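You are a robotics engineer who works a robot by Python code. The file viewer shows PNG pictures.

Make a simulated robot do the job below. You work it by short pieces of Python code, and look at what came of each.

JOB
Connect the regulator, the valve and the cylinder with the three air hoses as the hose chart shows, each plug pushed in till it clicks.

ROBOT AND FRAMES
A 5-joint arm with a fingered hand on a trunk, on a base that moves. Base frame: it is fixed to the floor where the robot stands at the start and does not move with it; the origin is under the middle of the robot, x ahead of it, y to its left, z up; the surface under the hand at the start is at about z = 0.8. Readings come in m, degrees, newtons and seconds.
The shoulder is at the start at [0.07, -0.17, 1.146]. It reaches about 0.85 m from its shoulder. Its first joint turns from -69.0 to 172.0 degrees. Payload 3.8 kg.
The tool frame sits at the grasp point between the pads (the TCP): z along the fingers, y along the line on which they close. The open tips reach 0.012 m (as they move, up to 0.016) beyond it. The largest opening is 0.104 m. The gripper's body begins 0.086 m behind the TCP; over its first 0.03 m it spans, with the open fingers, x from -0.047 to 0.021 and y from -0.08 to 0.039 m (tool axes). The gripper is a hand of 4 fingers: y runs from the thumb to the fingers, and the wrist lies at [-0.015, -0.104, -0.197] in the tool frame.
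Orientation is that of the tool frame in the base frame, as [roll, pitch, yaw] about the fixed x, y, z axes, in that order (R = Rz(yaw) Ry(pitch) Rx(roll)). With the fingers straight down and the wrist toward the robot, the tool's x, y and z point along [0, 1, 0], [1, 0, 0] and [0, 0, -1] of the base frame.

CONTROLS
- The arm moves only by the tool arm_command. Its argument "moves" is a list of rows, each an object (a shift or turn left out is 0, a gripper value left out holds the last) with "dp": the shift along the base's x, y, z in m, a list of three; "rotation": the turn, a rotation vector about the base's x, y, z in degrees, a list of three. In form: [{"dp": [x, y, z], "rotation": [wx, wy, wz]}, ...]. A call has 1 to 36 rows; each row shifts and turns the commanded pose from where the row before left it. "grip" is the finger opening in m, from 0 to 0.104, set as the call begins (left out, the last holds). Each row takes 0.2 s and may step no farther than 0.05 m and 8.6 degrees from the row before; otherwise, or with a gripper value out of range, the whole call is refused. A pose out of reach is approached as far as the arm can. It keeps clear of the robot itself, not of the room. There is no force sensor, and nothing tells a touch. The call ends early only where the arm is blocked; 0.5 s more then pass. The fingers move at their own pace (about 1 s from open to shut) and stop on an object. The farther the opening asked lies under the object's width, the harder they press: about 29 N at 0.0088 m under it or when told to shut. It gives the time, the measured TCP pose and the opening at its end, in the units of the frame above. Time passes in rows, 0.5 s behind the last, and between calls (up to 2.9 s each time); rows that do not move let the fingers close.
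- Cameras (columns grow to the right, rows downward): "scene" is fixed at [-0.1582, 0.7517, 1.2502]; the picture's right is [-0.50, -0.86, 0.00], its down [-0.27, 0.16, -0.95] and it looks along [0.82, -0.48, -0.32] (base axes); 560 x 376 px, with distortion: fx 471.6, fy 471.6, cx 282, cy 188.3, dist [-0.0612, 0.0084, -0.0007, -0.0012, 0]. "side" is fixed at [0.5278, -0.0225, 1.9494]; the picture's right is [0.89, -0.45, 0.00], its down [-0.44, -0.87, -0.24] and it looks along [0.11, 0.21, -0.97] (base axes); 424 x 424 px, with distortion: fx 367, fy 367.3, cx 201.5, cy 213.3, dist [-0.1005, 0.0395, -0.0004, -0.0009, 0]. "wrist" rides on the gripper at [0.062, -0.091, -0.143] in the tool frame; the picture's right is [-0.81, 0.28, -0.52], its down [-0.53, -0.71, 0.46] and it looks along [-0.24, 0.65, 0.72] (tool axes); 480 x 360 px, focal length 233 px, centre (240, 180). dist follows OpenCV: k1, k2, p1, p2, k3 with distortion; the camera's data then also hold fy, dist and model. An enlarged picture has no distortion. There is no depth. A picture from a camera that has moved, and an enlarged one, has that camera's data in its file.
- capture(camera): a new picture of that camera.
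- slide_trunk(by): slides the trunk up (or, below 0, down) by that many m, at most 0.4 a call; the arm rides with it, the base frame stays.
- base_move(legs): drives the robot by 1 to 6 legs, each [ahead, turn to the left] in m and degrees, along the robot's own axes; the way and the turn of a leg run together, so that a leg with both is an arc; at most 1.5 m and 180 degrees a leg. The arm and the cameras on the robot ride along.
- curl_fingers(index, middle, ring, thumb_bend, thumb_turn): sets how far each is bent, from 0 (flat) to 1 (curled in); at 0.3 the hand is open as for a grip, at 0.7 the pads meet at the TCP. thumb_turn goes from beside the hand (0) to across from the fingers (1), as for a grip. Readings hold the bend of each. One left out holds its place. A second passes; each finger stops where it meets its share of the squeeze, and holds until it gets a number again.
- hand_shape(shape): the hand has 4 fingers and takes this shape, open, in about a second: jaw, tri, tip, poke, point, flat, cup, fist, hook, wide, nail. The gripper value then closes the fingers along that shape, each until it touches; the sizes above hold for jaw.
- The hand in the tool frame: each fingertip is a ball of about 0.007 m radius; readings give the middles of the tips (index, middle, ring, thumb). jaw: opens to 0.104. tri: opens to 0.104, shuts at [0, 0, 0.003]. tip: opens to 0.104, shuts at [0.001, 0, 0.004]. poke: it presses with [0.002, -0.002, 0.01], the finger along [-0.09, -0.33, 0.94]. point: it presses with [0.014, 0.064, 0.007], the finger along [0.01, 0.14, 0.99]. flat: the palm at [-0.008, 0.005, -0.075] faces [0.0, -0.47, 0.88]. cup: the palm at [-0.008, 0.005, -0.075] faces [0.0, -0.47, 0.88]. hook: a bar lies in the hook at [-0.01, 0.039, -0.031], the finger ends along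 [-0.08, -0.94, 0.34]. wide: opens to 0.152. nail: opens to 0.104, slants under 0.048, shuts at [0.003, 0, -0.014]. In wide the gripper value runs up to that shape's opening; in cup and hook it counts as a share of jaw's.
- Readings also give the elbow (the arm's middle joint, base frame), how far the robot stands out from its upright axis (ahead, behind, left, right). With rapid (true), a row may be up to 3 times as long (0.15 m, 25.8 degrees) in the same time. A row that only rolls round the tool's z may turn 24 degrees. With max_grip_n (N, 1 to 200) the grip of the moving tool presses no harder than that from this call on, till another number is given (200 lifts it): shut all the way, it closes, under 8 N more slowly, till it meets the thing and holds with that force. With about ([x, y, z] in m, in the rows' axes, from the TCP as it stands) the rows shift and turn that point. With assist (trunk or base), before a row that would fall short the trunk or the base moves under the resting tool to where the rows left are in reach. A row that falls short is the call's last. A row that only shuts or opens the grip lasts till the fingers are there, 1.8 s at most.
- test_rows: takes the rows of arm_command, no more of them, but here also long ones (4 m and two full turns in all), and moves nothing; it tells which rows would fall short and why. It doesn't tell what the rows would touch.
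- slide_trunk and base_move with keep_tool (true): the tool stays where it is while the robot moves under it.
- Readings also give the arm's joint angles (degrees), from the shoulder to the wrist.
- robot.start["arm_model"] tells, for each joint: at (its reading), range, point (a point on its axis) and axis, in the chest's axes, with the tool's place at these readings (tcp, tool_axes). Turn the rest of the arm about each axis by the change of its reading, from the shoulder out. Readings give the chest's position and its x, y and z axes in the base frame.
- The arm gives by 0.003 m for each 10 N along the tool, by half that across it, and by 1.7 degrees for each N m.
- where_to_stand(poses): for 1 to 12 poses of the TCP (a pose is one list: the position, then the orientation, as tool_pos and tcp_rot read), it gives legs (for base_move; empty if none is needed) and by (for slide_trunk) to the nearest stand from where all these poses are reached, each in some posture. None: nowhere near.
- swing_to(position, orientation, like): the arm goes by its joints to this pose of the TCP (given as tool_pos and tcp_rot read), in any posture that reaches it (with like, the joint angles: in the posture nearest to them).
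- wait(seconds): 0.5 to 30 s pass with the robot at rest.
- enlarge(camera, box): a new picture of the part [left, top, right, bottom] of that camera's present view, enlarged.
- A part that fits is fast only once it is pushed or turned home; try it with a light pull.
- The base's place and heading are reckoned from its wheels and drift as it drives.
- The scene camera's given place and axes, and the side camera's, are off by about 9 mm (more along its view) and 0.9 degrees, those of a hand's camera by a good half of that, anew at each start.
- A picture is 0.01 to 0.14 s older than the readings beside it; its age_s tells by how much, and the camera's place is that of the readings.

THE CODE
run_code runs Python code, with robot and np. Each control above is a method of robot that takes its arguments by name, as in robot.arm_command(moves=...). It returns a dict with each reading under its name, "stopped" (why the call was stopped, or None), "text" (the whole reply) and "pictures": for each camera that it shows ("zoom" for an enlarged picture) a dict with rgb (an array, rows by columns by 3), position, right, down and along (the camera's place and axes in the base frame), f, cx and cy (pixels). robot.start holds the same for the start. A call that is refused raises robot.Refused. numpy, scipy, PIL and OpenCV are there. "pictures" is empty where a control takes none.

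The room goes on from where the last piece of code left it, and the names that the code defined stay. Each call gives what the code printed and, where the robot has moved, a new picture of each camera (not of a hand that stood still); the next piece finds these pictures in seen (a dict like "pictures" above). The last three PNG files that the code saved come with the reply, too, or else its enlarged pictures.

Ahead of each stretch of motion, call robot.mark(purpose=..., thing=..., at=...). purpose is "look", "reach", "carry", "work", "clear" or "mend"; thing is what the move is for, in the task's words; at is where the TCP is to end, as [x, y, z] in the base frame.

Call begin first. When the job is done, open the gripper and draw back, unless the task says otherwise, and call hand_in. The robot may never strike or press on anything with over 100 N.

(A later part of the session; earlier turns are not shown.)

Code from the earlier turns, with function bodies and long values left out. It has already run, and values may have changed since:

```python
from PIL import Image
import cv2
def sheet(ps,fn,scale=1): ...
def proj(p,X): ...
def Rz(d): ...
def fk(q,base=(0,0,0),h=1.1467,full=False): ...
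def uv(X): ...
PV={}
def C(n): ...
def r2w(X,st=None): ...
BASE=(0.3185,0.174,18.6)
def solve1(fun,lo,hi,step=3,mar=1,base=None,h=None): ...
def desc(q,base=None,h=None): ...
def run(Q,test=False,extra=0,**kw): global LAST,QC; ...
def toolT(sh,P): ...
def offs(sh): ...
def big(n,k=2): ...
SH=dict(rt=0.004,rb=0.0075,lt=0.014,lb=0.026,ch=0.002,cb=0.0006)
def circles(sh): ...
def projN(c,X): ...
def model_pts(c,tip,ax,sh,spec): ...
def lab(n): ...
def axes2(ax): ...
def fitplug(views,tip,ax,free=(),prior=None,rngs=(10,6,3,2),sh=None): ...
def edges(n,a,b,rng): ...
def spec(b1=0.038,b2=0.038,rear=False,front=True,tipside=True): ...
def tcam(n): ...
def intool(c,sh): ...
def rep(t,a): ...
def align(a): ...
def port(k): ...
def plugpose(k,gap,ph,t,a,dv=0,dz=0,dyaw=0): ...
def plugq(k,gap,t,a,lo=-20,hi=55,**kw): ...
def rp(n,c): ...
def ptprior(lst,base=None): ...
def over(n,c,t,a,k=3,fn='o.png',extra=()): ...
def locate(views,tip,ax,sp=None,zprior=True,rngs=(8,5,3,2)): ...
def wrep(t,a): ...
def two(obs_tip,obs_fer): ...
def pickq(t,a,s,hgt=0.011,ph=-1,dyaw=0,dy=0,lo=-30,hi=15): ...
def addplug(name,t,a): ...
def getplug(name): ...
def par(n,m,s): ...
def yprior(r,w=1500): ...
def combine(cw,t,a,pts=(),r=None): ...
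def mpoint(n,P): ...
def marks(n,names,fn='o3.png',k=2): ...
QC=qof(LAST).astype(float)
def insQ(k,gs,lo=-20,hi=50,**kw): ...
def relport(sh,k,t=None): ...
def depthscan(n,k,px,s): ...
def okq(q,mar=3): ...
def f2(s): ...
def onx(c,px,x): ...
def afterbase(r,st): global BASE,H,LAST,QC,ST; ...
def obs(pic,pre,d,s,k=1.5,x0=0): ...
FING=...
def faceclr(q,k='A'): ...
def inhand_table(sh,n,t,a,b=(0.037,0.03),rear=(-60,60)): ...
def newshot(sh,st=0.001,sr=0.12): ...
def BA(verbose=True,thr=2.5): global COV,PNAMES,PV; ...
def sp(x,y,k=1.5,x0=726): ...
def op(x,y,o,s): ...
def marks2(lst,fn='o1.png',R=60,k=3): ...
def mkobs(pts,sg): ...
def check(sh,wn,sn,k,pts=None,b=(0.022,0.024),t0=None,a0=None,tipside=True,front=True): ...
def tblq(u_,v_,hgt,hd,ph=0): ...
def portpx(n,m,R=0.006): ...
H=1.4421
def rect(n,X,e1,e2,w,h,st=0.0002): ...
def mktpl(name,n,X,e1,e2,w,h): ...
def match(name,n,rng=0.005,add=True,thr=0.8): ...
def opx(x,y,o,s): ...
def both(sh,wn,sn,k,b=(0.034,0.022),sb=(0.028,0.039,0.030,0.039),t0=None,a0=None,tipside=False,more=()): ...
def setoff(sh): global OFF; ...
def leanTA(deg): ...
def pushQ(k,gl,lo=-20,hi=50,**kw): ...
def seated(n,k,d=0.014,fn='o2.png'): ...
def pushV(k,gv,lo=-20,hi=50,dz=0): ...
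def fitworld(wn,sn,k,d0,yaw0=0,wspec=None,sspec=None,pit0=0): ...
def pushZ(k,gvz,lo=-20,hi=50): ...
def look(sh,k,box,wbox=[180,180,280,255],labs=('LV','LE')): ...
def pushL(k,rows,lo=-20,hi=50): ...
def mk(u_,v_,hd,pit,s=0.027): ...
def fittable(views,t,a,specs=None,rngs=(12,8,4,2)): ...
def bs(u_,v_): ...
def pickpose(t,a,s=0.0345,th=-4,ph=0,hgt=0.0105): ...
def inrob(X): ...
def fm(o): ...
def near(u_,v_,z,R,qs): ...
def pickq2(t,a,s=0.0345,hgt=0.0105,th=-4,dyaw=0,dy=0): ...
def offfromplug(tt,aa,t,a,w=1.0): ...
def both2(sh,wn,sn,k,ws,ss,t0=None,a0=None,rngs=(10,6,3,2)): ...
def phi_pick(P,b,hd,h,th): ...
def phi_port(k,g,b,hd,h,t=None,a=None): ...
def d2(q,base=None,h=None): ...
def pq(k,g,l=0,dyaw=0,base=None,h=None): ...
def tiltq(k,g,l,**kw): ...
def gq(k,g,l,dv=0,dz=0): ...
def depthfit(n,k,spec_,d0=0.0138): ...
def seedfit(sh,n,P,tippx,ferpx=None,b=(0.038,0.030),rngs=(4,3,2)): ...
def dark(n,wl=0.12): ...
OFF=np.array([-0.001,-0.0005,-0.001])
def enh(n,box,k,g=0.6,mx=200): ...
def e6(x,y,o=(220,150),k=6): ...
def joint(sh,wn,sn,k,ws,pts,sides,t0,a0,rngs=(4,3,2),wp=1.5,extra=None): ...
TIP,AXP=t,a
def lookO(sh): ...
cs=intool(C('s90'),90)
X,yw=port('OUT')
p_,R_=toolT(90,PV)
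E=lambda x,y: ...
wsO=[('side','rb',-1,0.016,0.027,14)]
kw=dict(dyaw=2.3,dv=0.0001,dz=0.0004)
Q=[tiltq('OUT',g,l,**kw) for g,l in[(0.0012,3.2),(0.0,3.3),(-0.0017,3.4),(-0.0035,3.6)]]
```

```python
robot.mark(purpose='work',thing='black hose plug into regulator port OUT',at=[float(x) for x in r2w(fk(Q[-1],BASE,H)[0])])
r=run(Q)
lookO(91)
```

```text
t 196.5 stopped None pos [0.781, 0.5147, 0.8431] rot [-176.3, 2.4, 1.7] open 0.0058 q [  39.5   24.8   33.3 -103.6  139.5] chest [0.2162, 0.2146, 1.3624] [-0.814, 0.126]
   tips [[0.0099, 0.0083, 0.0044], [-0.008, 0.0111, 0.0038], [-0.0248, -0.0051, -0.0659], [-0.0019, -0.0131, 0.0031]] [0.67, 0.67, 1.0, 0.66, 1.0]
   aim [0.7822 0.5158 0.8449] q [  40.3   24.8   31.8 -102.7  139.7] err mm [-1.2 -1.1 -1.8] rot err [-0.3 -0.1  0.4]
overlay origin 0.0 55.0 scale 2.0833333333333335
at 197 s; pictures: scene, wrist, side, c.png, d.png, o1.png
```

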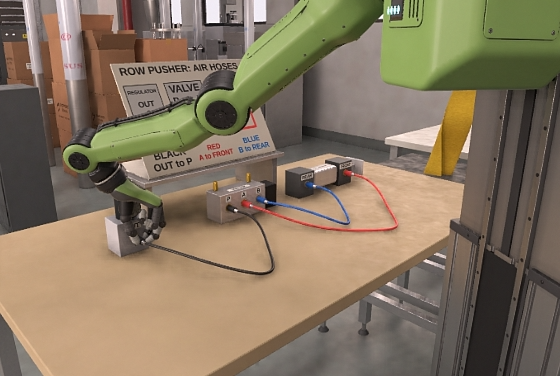

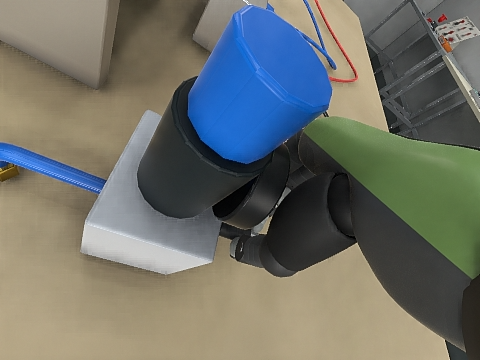

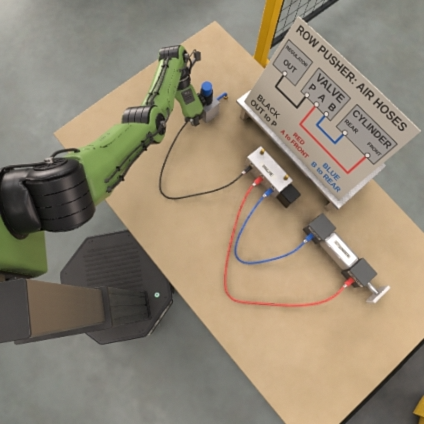

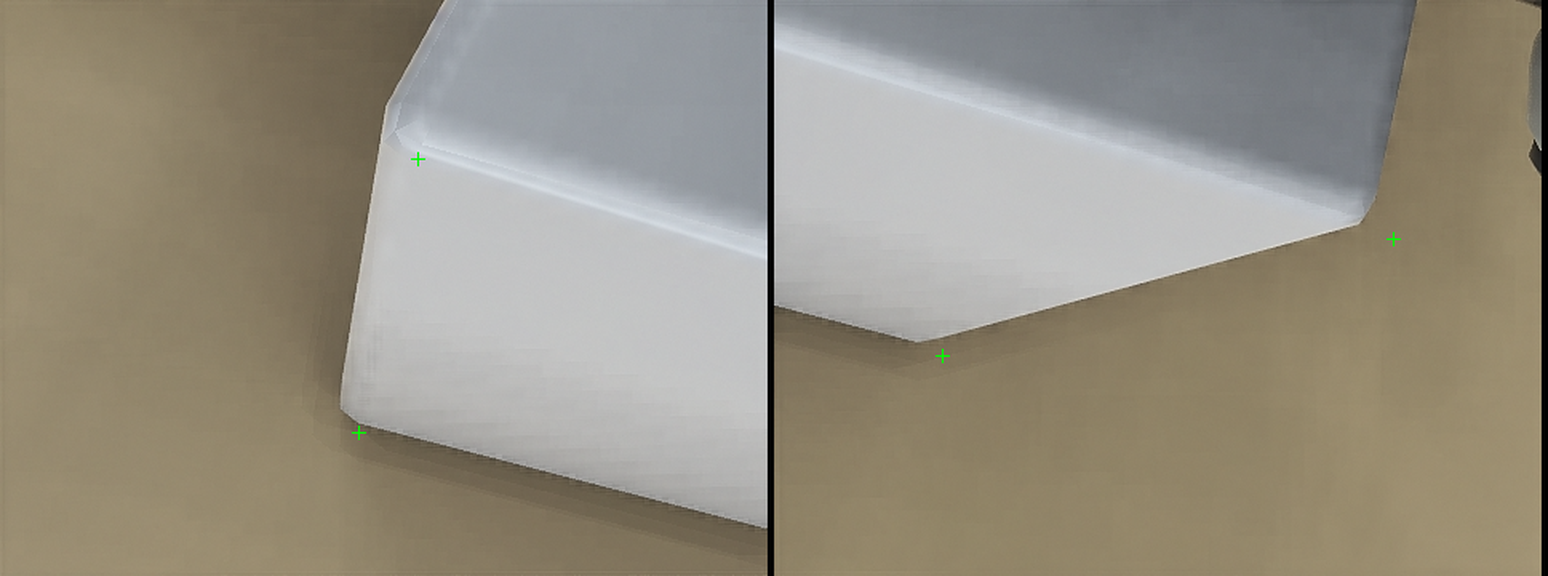

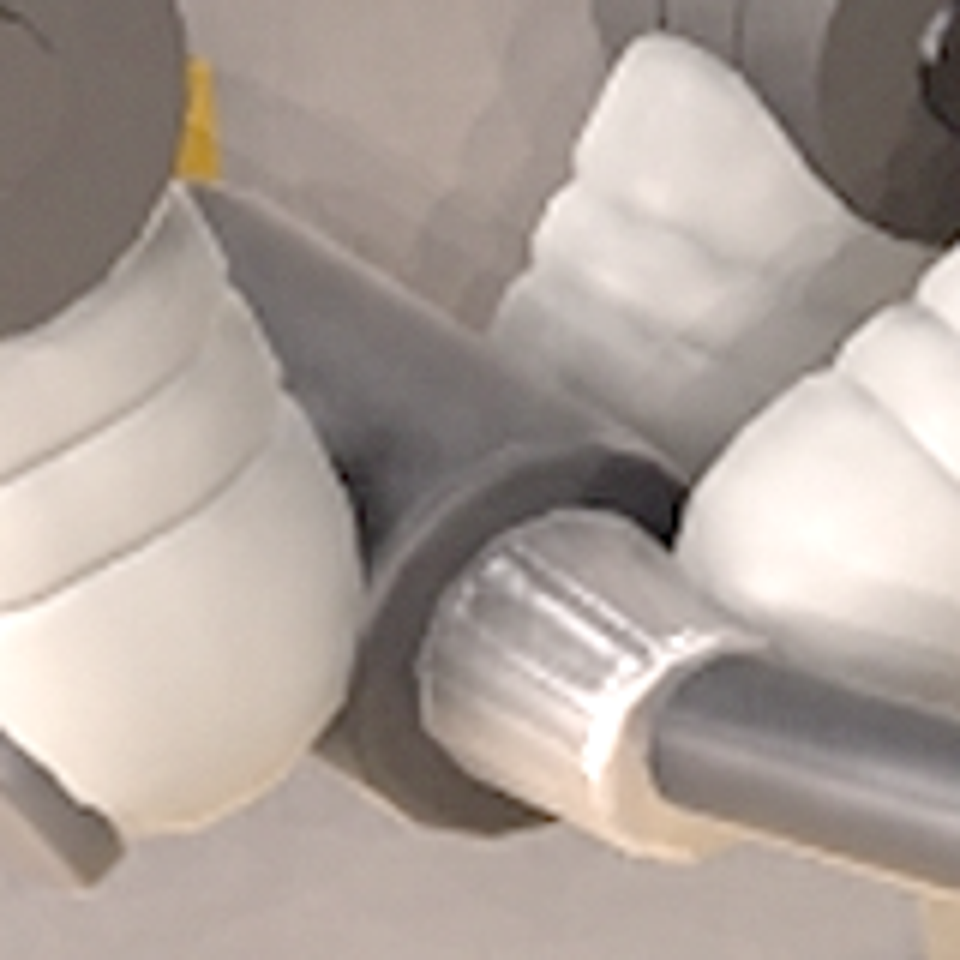

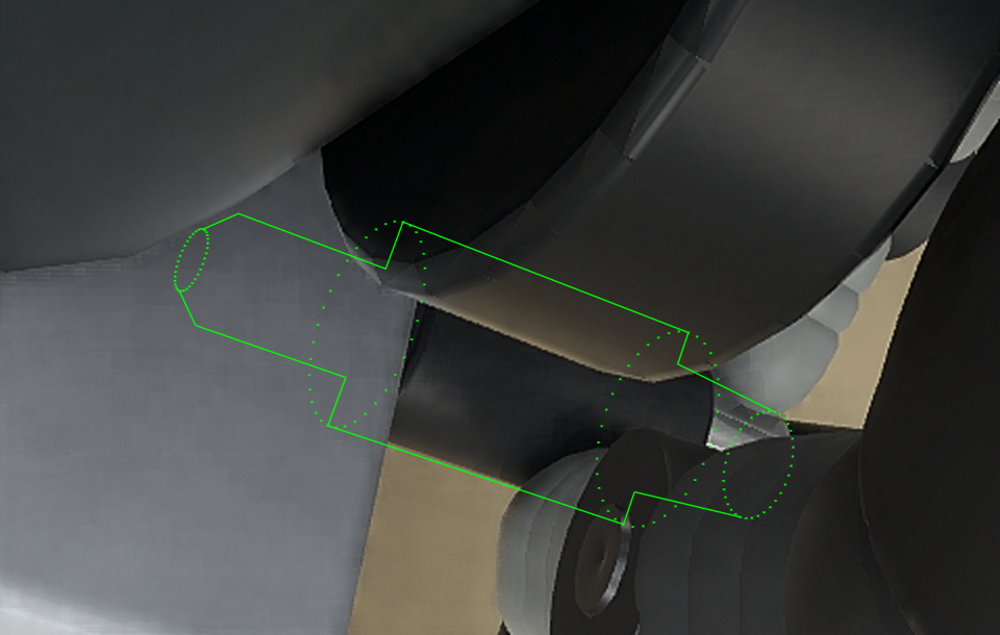

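```python
ims=[]
for tag,ms in(('a',['reg:tbl','reg:bbl']),('b',['reg:tfl','reg:bfl'])):
    n='w90'+tag;im=big(n,1).copy()
    for m in ms:
        p=proj(C(n),mpoint(m,PV));cv2.drawMarker(im,tuple(p.round().astype(int).tolist()),(0,255,0),cv2.MARKER_CROSS,8,1)
    ims.append(im)
sheet(ims,'c.png',1.6)
```

```text
at 197 s; pictures: c.png
```

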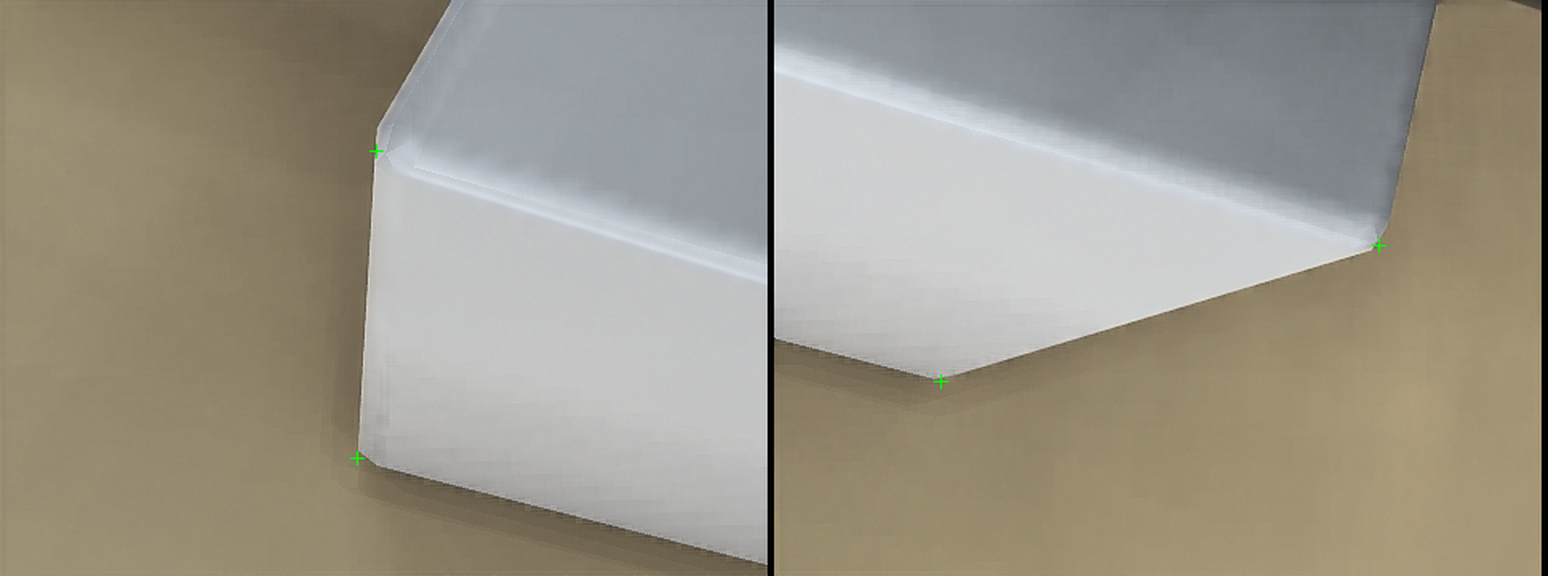

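```python
obs('w91a','reg:',dict(tbl=(385,125),bbl=(341,419)),1.5,k=1.6)
obs('w91b','reg:',dict(tfl=(1370,221),bfl=(917,344)),1.5,k=1.6,x0=774.4)
BA()
print(relport(91,'OUT'),offs(91))
cs=intool(C('s91'),91)
for s_,px in [(0.05,E(695,745)),(0.04,E(527,638))]:
    print(s_,proj(cs,TIP-AXP*s_)-px)
for g,l,dv,dz in[(-0.006,5.5,0.0003,0.0003),(-0.009,7,0.0005,0.0003),(-0.014,10,0.001,0.0005),(-0.020,11,0.002,0.0008),(-0.023,11.5,0.0023,0.0008)]:
    q=solve1(lambda ph:plugpose('OUT',g,ph,*leanTA(l),dv=dv,dz=dz,dyaw=2.3),-20,50,step=1)[0][1];print(g,desc(q))
    print('   dyaw0',desc(gq('OUT',g,l,dv,dz)))
```

```text
cost 311.4 n 804
[2.  0.3 1. ] (array([-0.0003, -0.0024, -0.0016]), array([-0.3496, -0.0471,  0.4811]))
0.05 [ 0.2941 -2.5217]
0.04 [ 1.8819 -1.6268]
-0.006 q [  38.5   24.9   35.7 -103.7  141.1] uvz [0.8788 0.3377 0.8472] head -11.3 th 0.6 phi 4.4
   dyaw0 q [  40.4   24.7   32.2 -102.9  142.9] uvz [0.8787 0.3392 0.8472] head -13.6 th 0.6 phi 4.2
-0.009 q [  37.4   25.    37.8 -103.6  142. ] uvz [0.8816 0.3378 0.8471] head -11.4 th -0.8 phi 5.1
   dyaw0 q [  39.2   24.8   34.5 -102.9  143.9] uvz [0.8816 0.3393 0.8471] head -13.7 th -0.8 phi 4.8
-0.014 q [  35.1   25.1   42.  -103.3  144. ] uvz [0.8864 0.3382 0.8473] head -11.7 th -3.5 phi 6.5
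   dyaw0 q [  36.7   24.9   39.2 -102.9  145.9] uvz [0.8863 0.3397 0.8473] head -14.0 th -3.6 phi 6.2
-0.02 q [  35.4   25.4   41.5 -102.1  144.3] uvz [0.8923 0.3391 0.8476] head -11.9 th -4.3 phi 7.3
   dyaw0 q [  37.    25.2   38.7 -101.7  146.1] uvz [0.8923 0.3407 0.8476] head -14.1 th -4.4 phi 7.1
-0.023 q [  35.5   25.5   41.2 -101.4  144.4] uvz [0.8953 0.3394 0.8475] head -11.9 th -4.7 phi 7.7
   dyaw0 q [  37.1   25.3   38.5 -101.   146.3] uvz [0.8952 0.3409 0.8476] head -14.2 th -4.8 phi 7.6
at 197 s; pictures: none, as the robot has not moved
```

```python
a=robot.enlarge(camera='wrist',box=[220,120,360,225])['pictures']['zoom']['rgb']
b=robot.enlarge(camera='scene',box=[90,165,180,265])['pictures']['zoom']['rgb']
c=robot.enlarge(camera='side',box=[165,65,235,135])['pictures']['zoom']['rgb']
def gam(x,g=0.6): return (255*(x/255.)**g).astype(np.uint8)
Image.fromarray(gam(a,0.5)).resize((a.shape[1]*2,a.shape[0]*2),Image.LANCZOS).save('a.png')
Image.fromarray(gam(b)).resize((b.shape[1]*2,b.shape[0]*2),Image.LANCZOS).save('b.png')
Image.fromarray(gam(c)).resize((c.shape[1]*2,c.shape[0]*2),Image.LANCZOS).save('c.png')
print(FING, faceclr(QC,'OUT'))
```

```text
[((0.0086, 0.0216, 0.0037), 0.007), ((0.0095, 0.032, -0.008), 0.008), ((0.011, 0.037, -0.032), 0.009), ((-0.0087, 0.037, -0.004), 0.008), ((-0.009, 0.05, -0.026), 0.009), ((0.015, 0.03, -0.06), 0.01)] [22.3, 22.0, 19.8, 40.9, 42.0, 12.7]
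at 197 s; pictures: a.png, b.png, c.png
```

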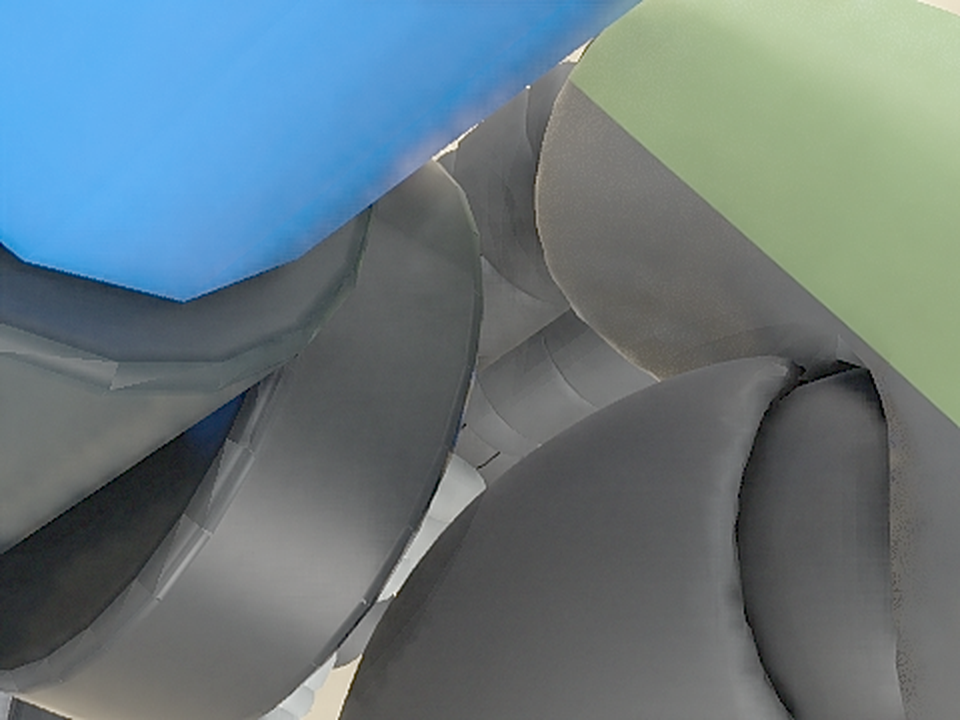

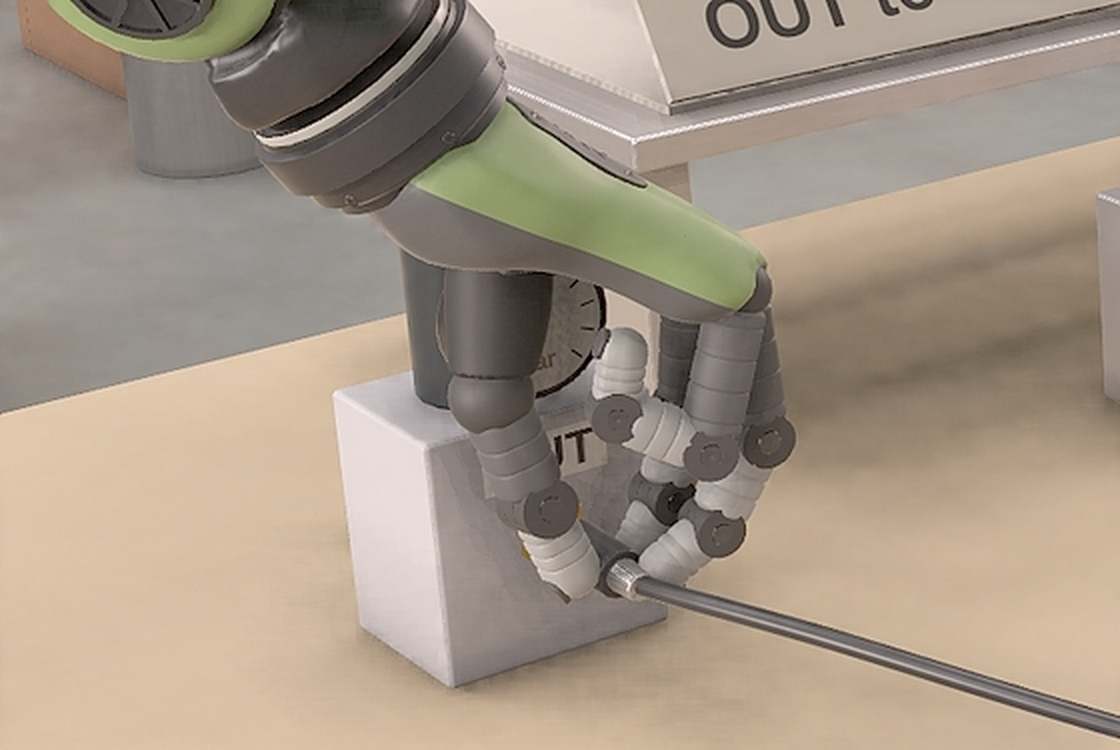

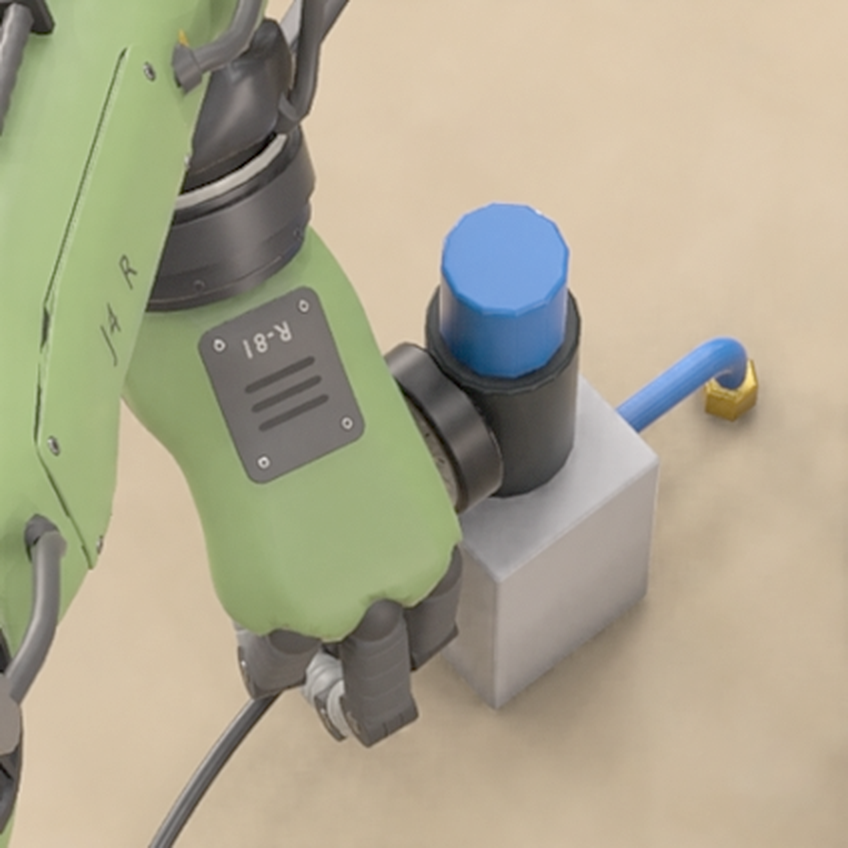

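```python
def gclr(q,back=0):
    p,R=fk(q,BASE,H);o=[]
    for x,zs,ys in[(0.021,np.linspace(-0.116,-0.075,9),np.linspace(-0.06,0.03,19)),(0.024,np.linspace(-0.075,-0.03,9),np.linspace(-0.03,0.04,15))]:
        m=9
        for z in zs:
            for y in ys:
                U=uv(r2w(p+OFF+R@np.array([x,y,z])));rr=np.hypot(U[1]-0.338,U[2]-0.905)
                m=min(m,np.hypot(max(0.909-U[0]+back,0),max(rr-0.022,0)) if U[0]-back<0.909 else (max(rr-0.022,0) or 0.909-U[0]+back))
        o.append(round(m*1000,1))
    return o
print('now',gclr(QC))
def pq(g,l,dv=0,dz=0,dyaw=2.3): return solve1(lambda ph:plugpose('OUT',g,ph,*leanTA(l),dv=dv,dz=dz,dyaw=dyaw),-20,50,step=1)[0][1]
def blend(g,l,w,dv=0,dz=0,dyaw=2.3):
    t,a=leanTA(l);return solve1(lambda ph:plugpose('OUT',g,ph,TIP*(1-w)+t*w,a,dv=dv,dz=dz,dyaw=dyaw),-20,50,step=1)[0][1]
for g,l,w in[(-0.0055,4.5,0.0),(-0.0075,5.5,0.2),(-0.0095,7,0.5),(-0.012,8.5,0.8),(-0.014,10,1),(-0.020,11,1),(-0.023,11.5,1)]:
    q=blend(g,l,w);print(g,desc(q),gclr(q,max(0,-g-0.014)),faceclr(q,'OUT'))
```

```text
now [np.float64(4.3), np.float64(1.3)]
-0.0055 q [  39.9   24.9   32.4 -102.3  140.3] uvz [0.8784 0.3376 0.844 ] head -11.2 th 1.6 phi 4.4 [np.float64(3.0), np.float64(0.0)] [19.8, 19.8, 17.9, 38.6, 40.1, 11.3]
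-0.0075 q [  39.1   24.9   33.9 -102.3  140.9] uvz [0.8804 0.3376 0.844 ] head -11.3 th 0.7 phi 4.7 [np.float64(2.3), np.float64(-0.7)] [17.8, 18.0, 16.5, 36.8, 38.6, 10.4]
-0.0095 q [  37.6   25.    36.8 -102.7  142. ] uvz [0.8823 0.3375 0.8446] head -11.4 th -0.7 phi 5.2 [np.float64(2.4), np.float64(-1.4)] [15.8, 16.3, 15.5, 35.0, 37.4, 10.1]
-0.012 q [  36.3   25.1   39.4 -103.   143. ] uvz [0.8846 0.3374 0.8457] head -11.5 th -2.1 phi 5.8 [np.float64(2.2), np.float64(-2.5)] [13.4, 14.2, 14.0, 32.7, 35.7, 9.3]
-0.014 q [  35.    25.2   42.  -103.3  144. ] uvz [0.8864 0.3372 0.8468] head -11.7 th -3.5 phi 6.4 [np.float64(2.8), np.float64(-3.0)] [11.5, 12.6, 13.0, 31.0, 34.6, 9.1]
-0.02 q [  35.2   25.5   41.6 -102.1  144.3] uvz [0.8923 0.3372 0.8468] head -11.8 th -4.4 phi 7.2 [np.float64(4.0), np.float64(-2.6)] [5.5, 6.8, 7.6, 25.1, 29.0, 4.2]
-0.023 q [  35.3   25.6   41.4 -101.5  144.4] uvz [0.8953 0.3371 0.8467] head -11.9 th -4.8 phi 7.5 [np.float64(4.6), np.float64(-2.2)] [2.6, 3.9, 4.9, 22.2, 26.3, 1.7]
at 197 s; pictures: none, as the robot has not moved
```

```python
Q=[blend(g,l,w,dv=0.0002,dz=0.0) for g,l,w in[(-0.005,4.6,0.1),(-0.0065,5.6,0.3),(-0.008,6.8,0.5),(-0.0095,8,0.7)]]
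for q in Q: print(desc(q),gclr(q))
robot.mark(purpose='work',thing='black hose plug into regulator port OUT',at=[float(x) for x in r2w(fk(Q[-1],BASE,H)[0])])
r=run(Q,grip=0,max_grip_n=15)
lookO(92)
```

```text
q [  39.7   24.8   32.9 -102.5  140.4] uvz [0.8779 0.3378 0.8442] head -11.2 th 1.5 phi 4.3 [np.float64(3.6), np.float64(0.7)]
q [  38.7   24.8   34.7 -102.8  141.1] uvz [0.8794 0.3378 0.8444] head -11.3 th 0.6 phi 4.7 [np.float64(3.5), np.float64(0.4)]
q [  37.6   24.9   37.  -103.1  142. ] uvz [0.8808 0.3377 0.8447] head -11.4 th -0.6 phi 5.1 [np.float64(3.6), np.float64(0.1)]
q [  36.4   24.9   39.2 -103.4  142.8] uvz [0.8822 0.3376 0.8453] head -11.5 th -1.7 phi 5.5 [np.float64(3.9), np.float64(-0.4)]
t 197.5 stopped None pos [0.7844, 0.514, 0.8449] rot [-175.4, -0.6, 1.3] open 0.0034 q [  36.4   24.9   39.1 -104.4  141.8] chest [0.2159, 0.2144, 1.3624] [-0.814, 0.126]
   tips [[0.009, 0.0091, 0.0055], [-0.0091, 0.0102, 0.004], [-0.0248, -0.0051, -0.0659], [-0.0033, -0.013, 0.003]] [0.67, 0.67, 1.0, 0.68, 1.0]
   aim [0.7882 0.517  0.8453] q [  36.4   24.9   39.2 -103.4  142.8] err mm [-3.8 -3.  -0.4] rot err [-0.9  1.1  0.4]
overlay origin 0.0 55.5 scale 2.0833333333333335
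at 198 s; pictures: scene, wrist, side, c.png, d.png, o1.png
```

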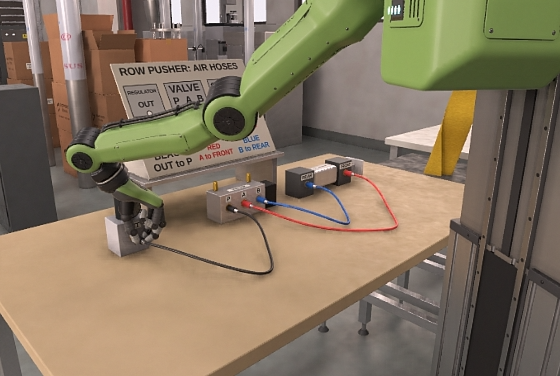

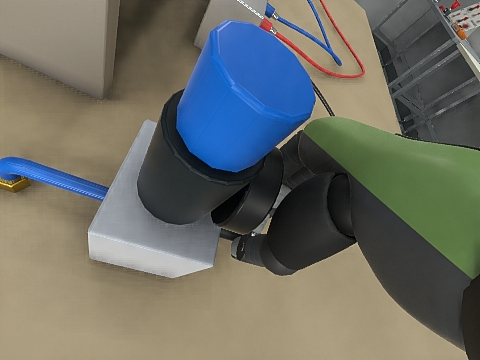

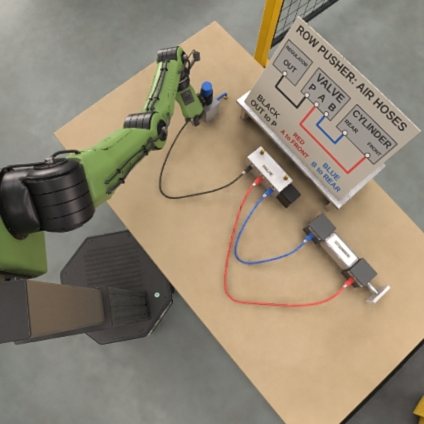

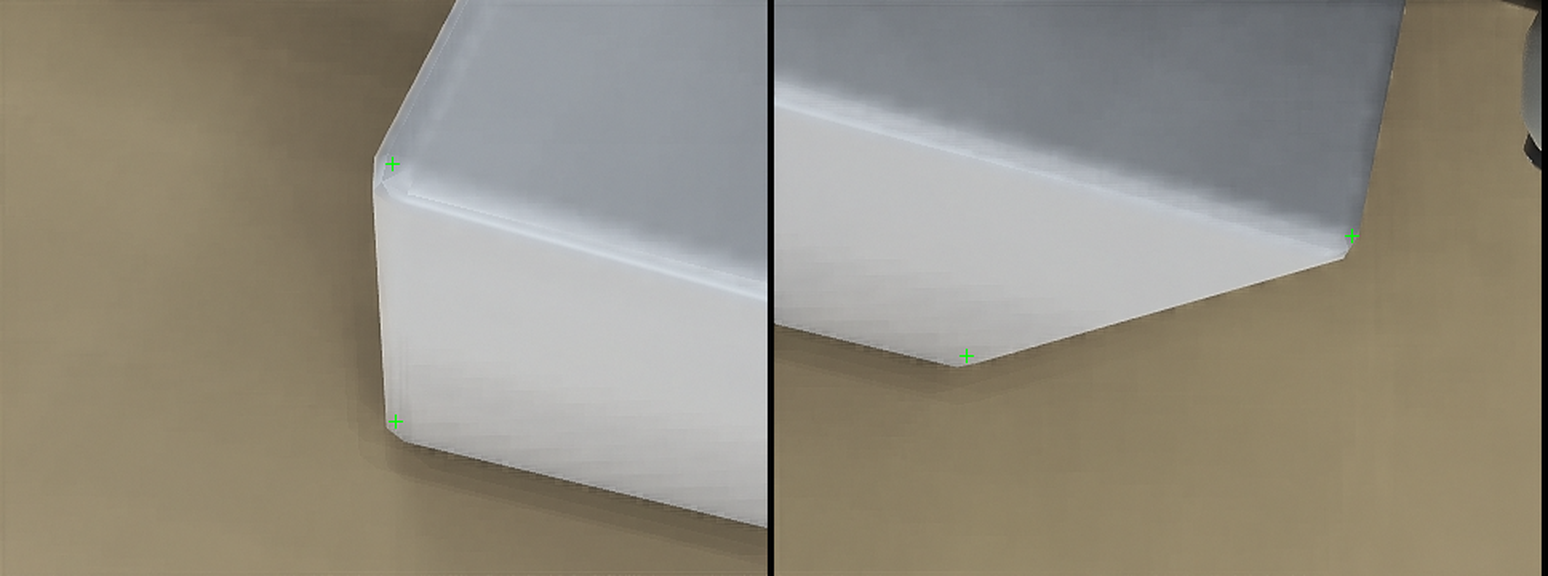

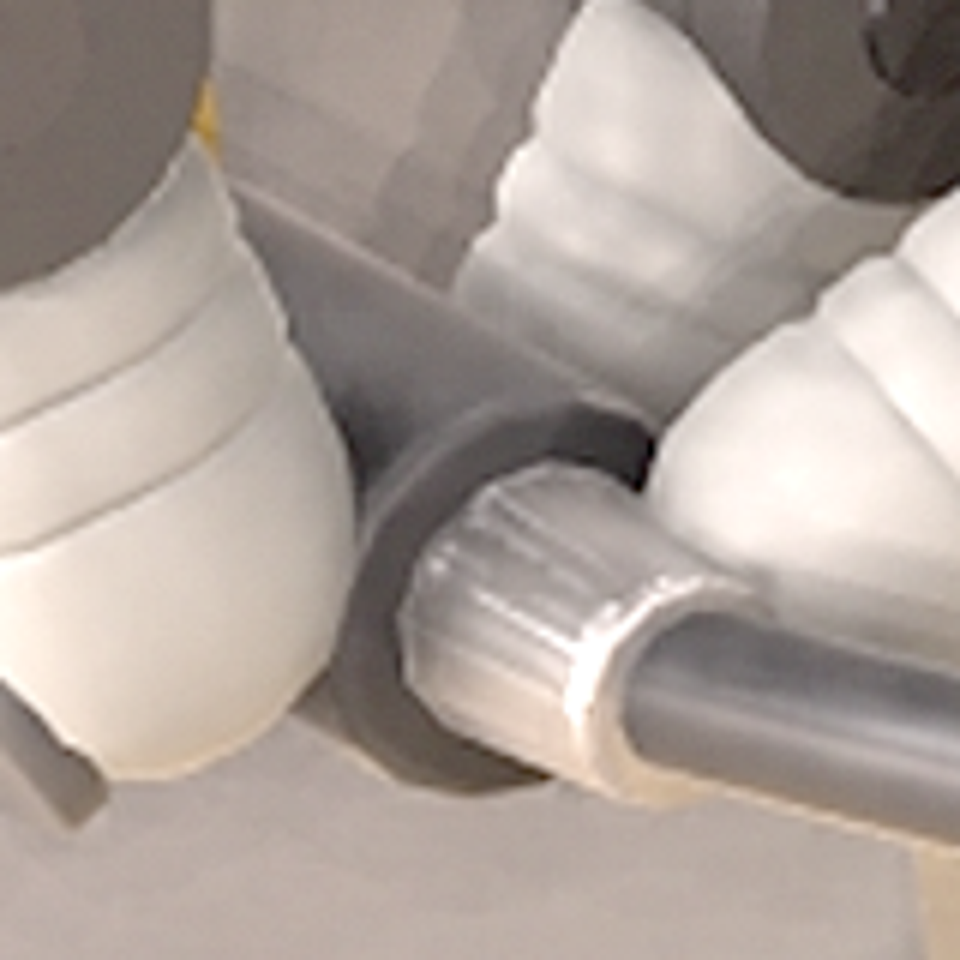

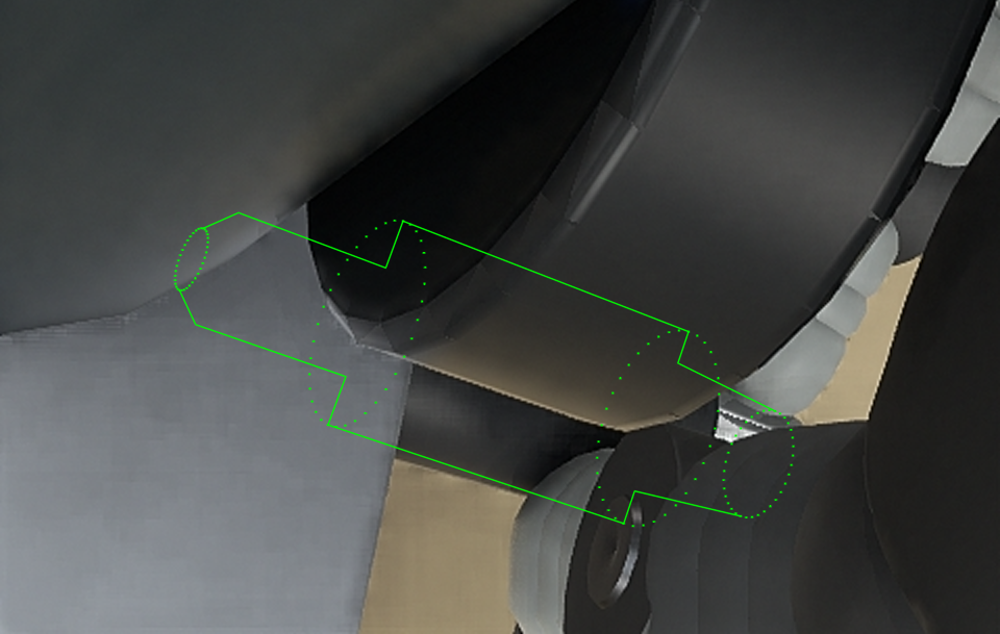

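```python
obs('w92a','reg:',dict(tbl=(373,180),bbl=(386,437)),1.5,k=1.6)
obs('w92b','reg:',dict(tfl=(1351,256),bfl=(957,369)),1.5,k=1.6,x0=774.4)
BA()
print(relport(92,'OUT'),offs(92))
t_,a_=joint(92,'w92','s92','OUT',[('side','rb',-1,0.021,0.028,12)],[(0.05,E(668,695)),(0.04,E(505,592))],[(1,E(250,192)),(1,E(450,295)),(-1,E(295,715)),(-1,E(400,780))],TIP,AXP,rngs=(14,8,4,2))
```

```text
cost 317.6 n 812
[ 5.5 -0.9  4.3] (array([-0.0028, -0.0036, -0.0006]), array([-1.0331,  1.1533,  0.5113]))
median res px 0.22
tip in tool mm [37.25 -9.79  4.85] axis [ 0.9668 -0.251  -0.0484] yaw -14.6 pitch(z) -2.8 at x=0: [ 0.   -0.12  6.72]
scene res px [ 0.  -0.1  0.1 -0.2  3.2  0.1 -0.7 -1.1  0.5  0.4]
tip rel. port (in, left, up) mm [ 7.4 -0.4  0.7] axis yaw 3.7 pitch 4.4
overlay origin 88.33333333333333 70.66666666666667 scale 3.2653061224489797
overlay origin 0.0 63.0 scale 2.1231422505307855
at 198 s; pictures: fit.png, o2.png, o1.png
```

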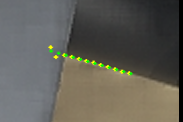

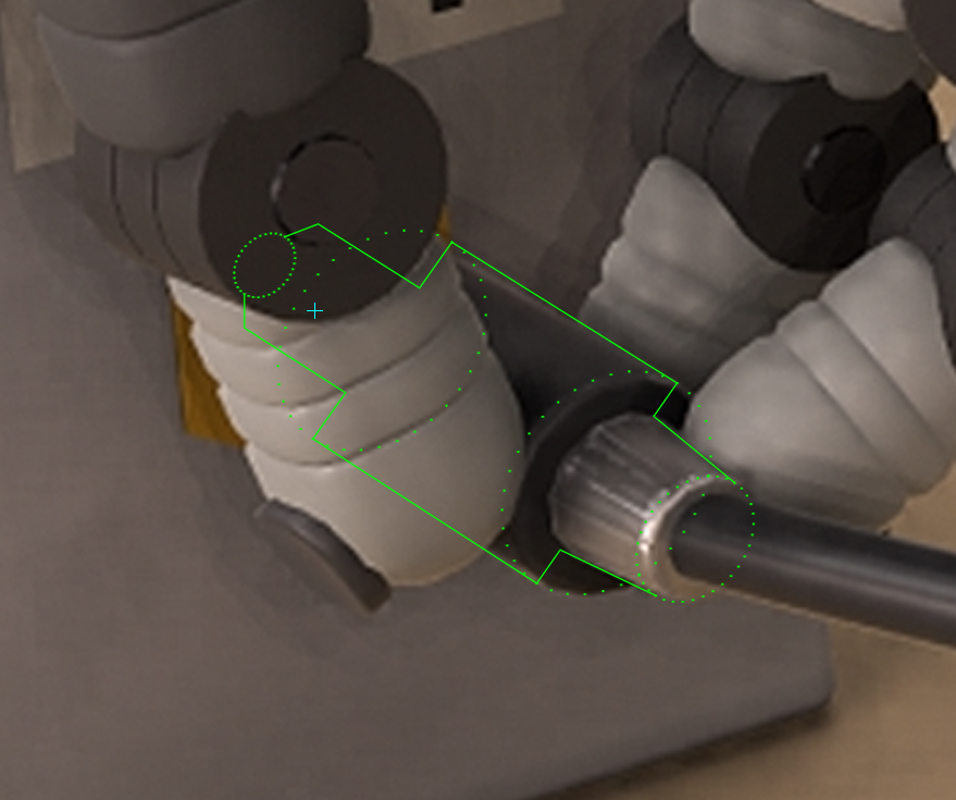

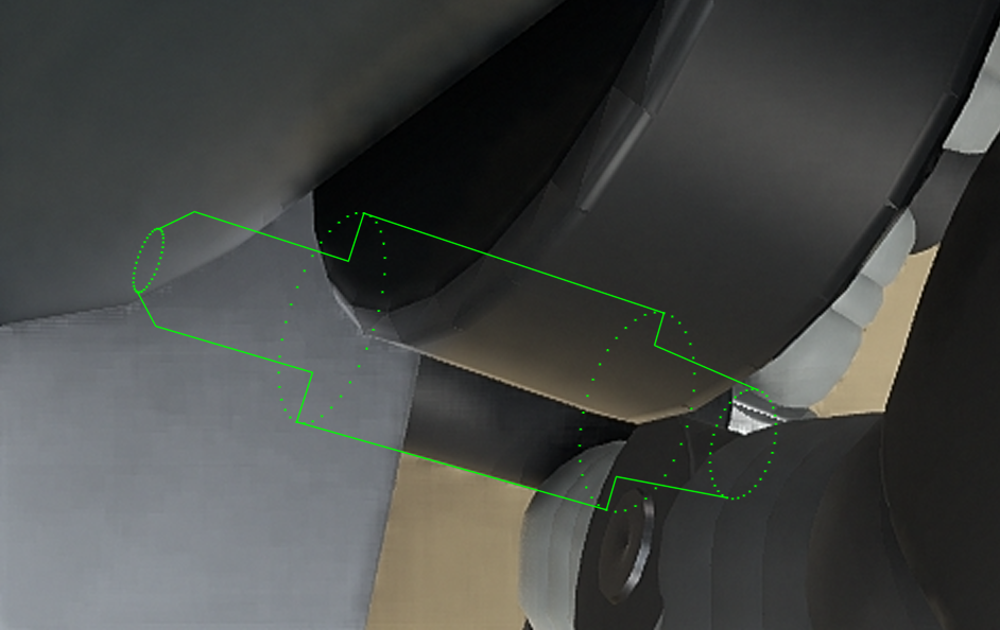

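```python
p_,R_=toolT(92,PV);X,yw=port('OUT')
def ex(t,a):
    d=Rz(-yw)@(p_+R_@(t-a*0.003)-X);return [(t[0]-TIP[0]+0.0006)*1000*15,d[1]*3000,d[2]*3000]
t_,a_=joint(92,'w92','s92','OUT',[('side','rb',-1,0.0225,0.028,12)],[(0.05,E(668,695)),(0.04,E(505,592))],[(1,E(250,192)),(1,E(450,295)),(-1,E(295,715)),(-1,E(400,780))],TIP,AXP,rngs=(14,8,4,2),extra=ex)
G=t_-a_*(t_[0]/a_[0]);print('grip pt rel port',(Rz(-yw)@(p_+R_@G-X)*1000).round(1))
```

```text
median res px 0.44
tip in tool mm [34.9  -8.05  5.27] axis [ 0.9803 -0.1974 -0.0111] yaw -11.4 pitch(z) -0.6 at x=0: [ 0.   -1.03  5.66]
scene res px [ 0.2 -0.7  2.6  0.3  5.1  1.6  0.4 -0.3  0.1 -3.4 -0.   0.2  0.2]
tip rel. port (in, left, up) mm [ 4.8 -1.6  0.1] axis yaw 0.7 pitch 2.0
overlay origin 99.66666666666667 75.0 scale 3.3287101248266295
overlay origin 0.0 63.0 scale 2.0833333333333335
grip pt rel port [-30.8  -2.1  -1.2]
at 198 s; pictures: fit.png, o2.png, o1.png
```

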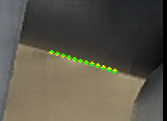

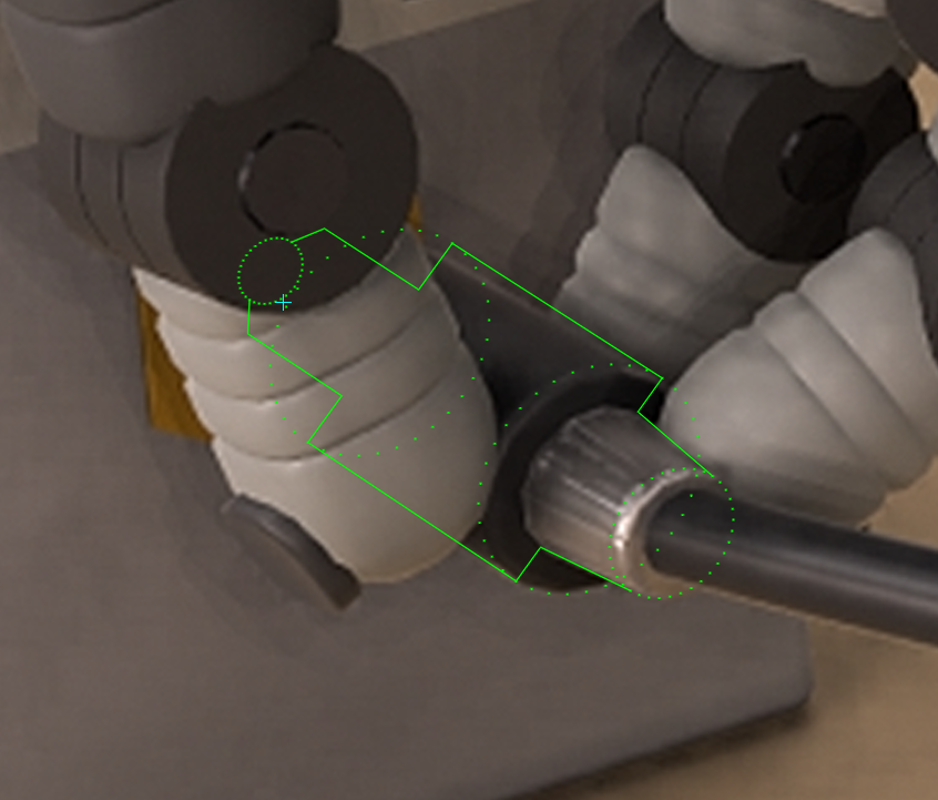

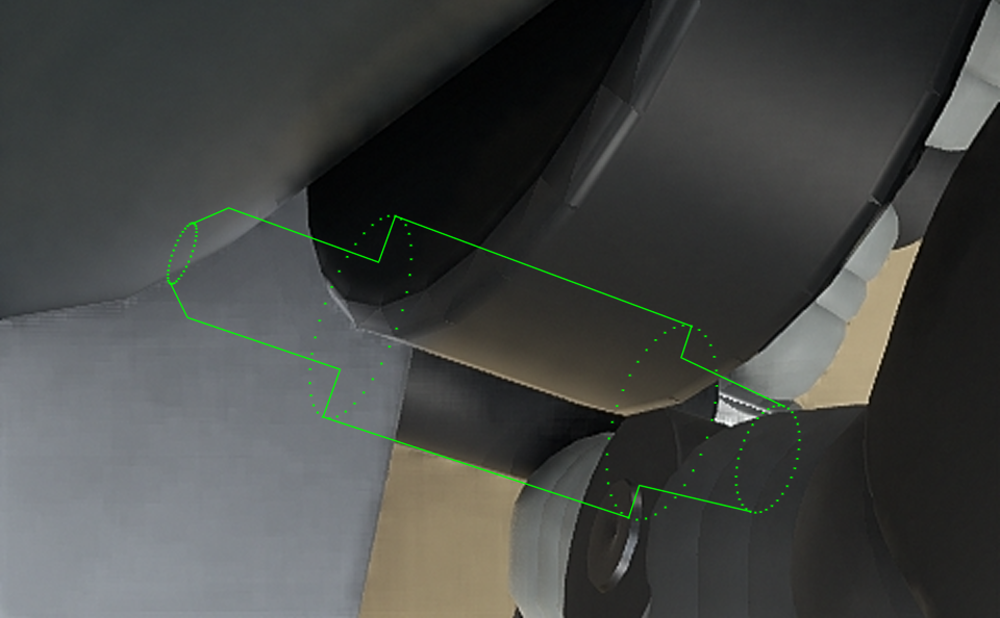

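```python
Q=[blend(g,l,w,dv=v,dz=z) for g,l,w,v,z in[(-0.0100,8.3,0.9,0.0015,0),(-0.0112,8.8,1,0.0023,0),(-0.013,9.5,1,0.0026,0.0002),(-0.015,10.2,1,0.0028,0.0003)]]
for q in Q: print(desc(q),gclr(q))
robot.mark(purpose='work',thing='black hose plug into regulator port OUT',at=[float(x) for x in r2w(fk(Q[-1],BASE,H)[0])])
r=run(Q,grip=0,max_grip_n=17)
lookO(93);seated('s93','OUT')
```

```text
q [  36.4   24.9   39.6 -103.5  143. ] uvz [0.8826 0.3389 0.8463] head -11.5 th -1.9 phi 5.7 [np.float64(4.4), np.float64(-0.6)]
q [  36.1   24.9   40.2 -103.4  143.3] uvz [0.8837 0.3396 0.8468] head -11.6 th -2.4 phi 6.0 [np.float64(4.3), np.float64(-1.3)]
q [  35.7   25.    40.9 -103.2  143.7] uvz [0.8854 0.3399 0.847 ] head -11.7 th -3.0 phi 6.4 [np.float64(3.5), np.float64(-2.5)]
q [  35.4   25.1   41.5 -102.9  144.1] uvz [0.8874 0.34   0.8471] head -11.8 th -3.6 phi 6.8 [np.float64(2.5), np.float64(-3.8)]
t 198.5 stopped None pos [0.7899, 0.5161, 0.8449] rot [-174.4, -2.0, 1.1] open 0.0025 q [  35.7   25.    40.4 -103.6  142.7] chest [0.2152, 0.2157, 1.3621] [-0.814, 0.126]
   tips [[0.009, 0.0091, 0.0055], [-0.0091, 0.0102, 0.004], [-0.0248, -0.0051, -0.0659], [-0.0036, -0.0117, 0.0033]] [0.66, 0.68, 1.0, 0.67, 1.0]
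   aim [0.7929 0.5207 0.8471] q [  35.4   25.1   41.5 -102.9  144.1] err mm [-3.  -4.6 -2.2] rot err [-1.2  1.6  0.5]
overlay origin 0.0 55.5 scale 2.0833333333333335
overlay origin 72.33333333333333 65.66666666666667 scale 3.45821325648415
at 198 s; pictures: scene, wrist, side, d.png, o1.png, o2.png
```

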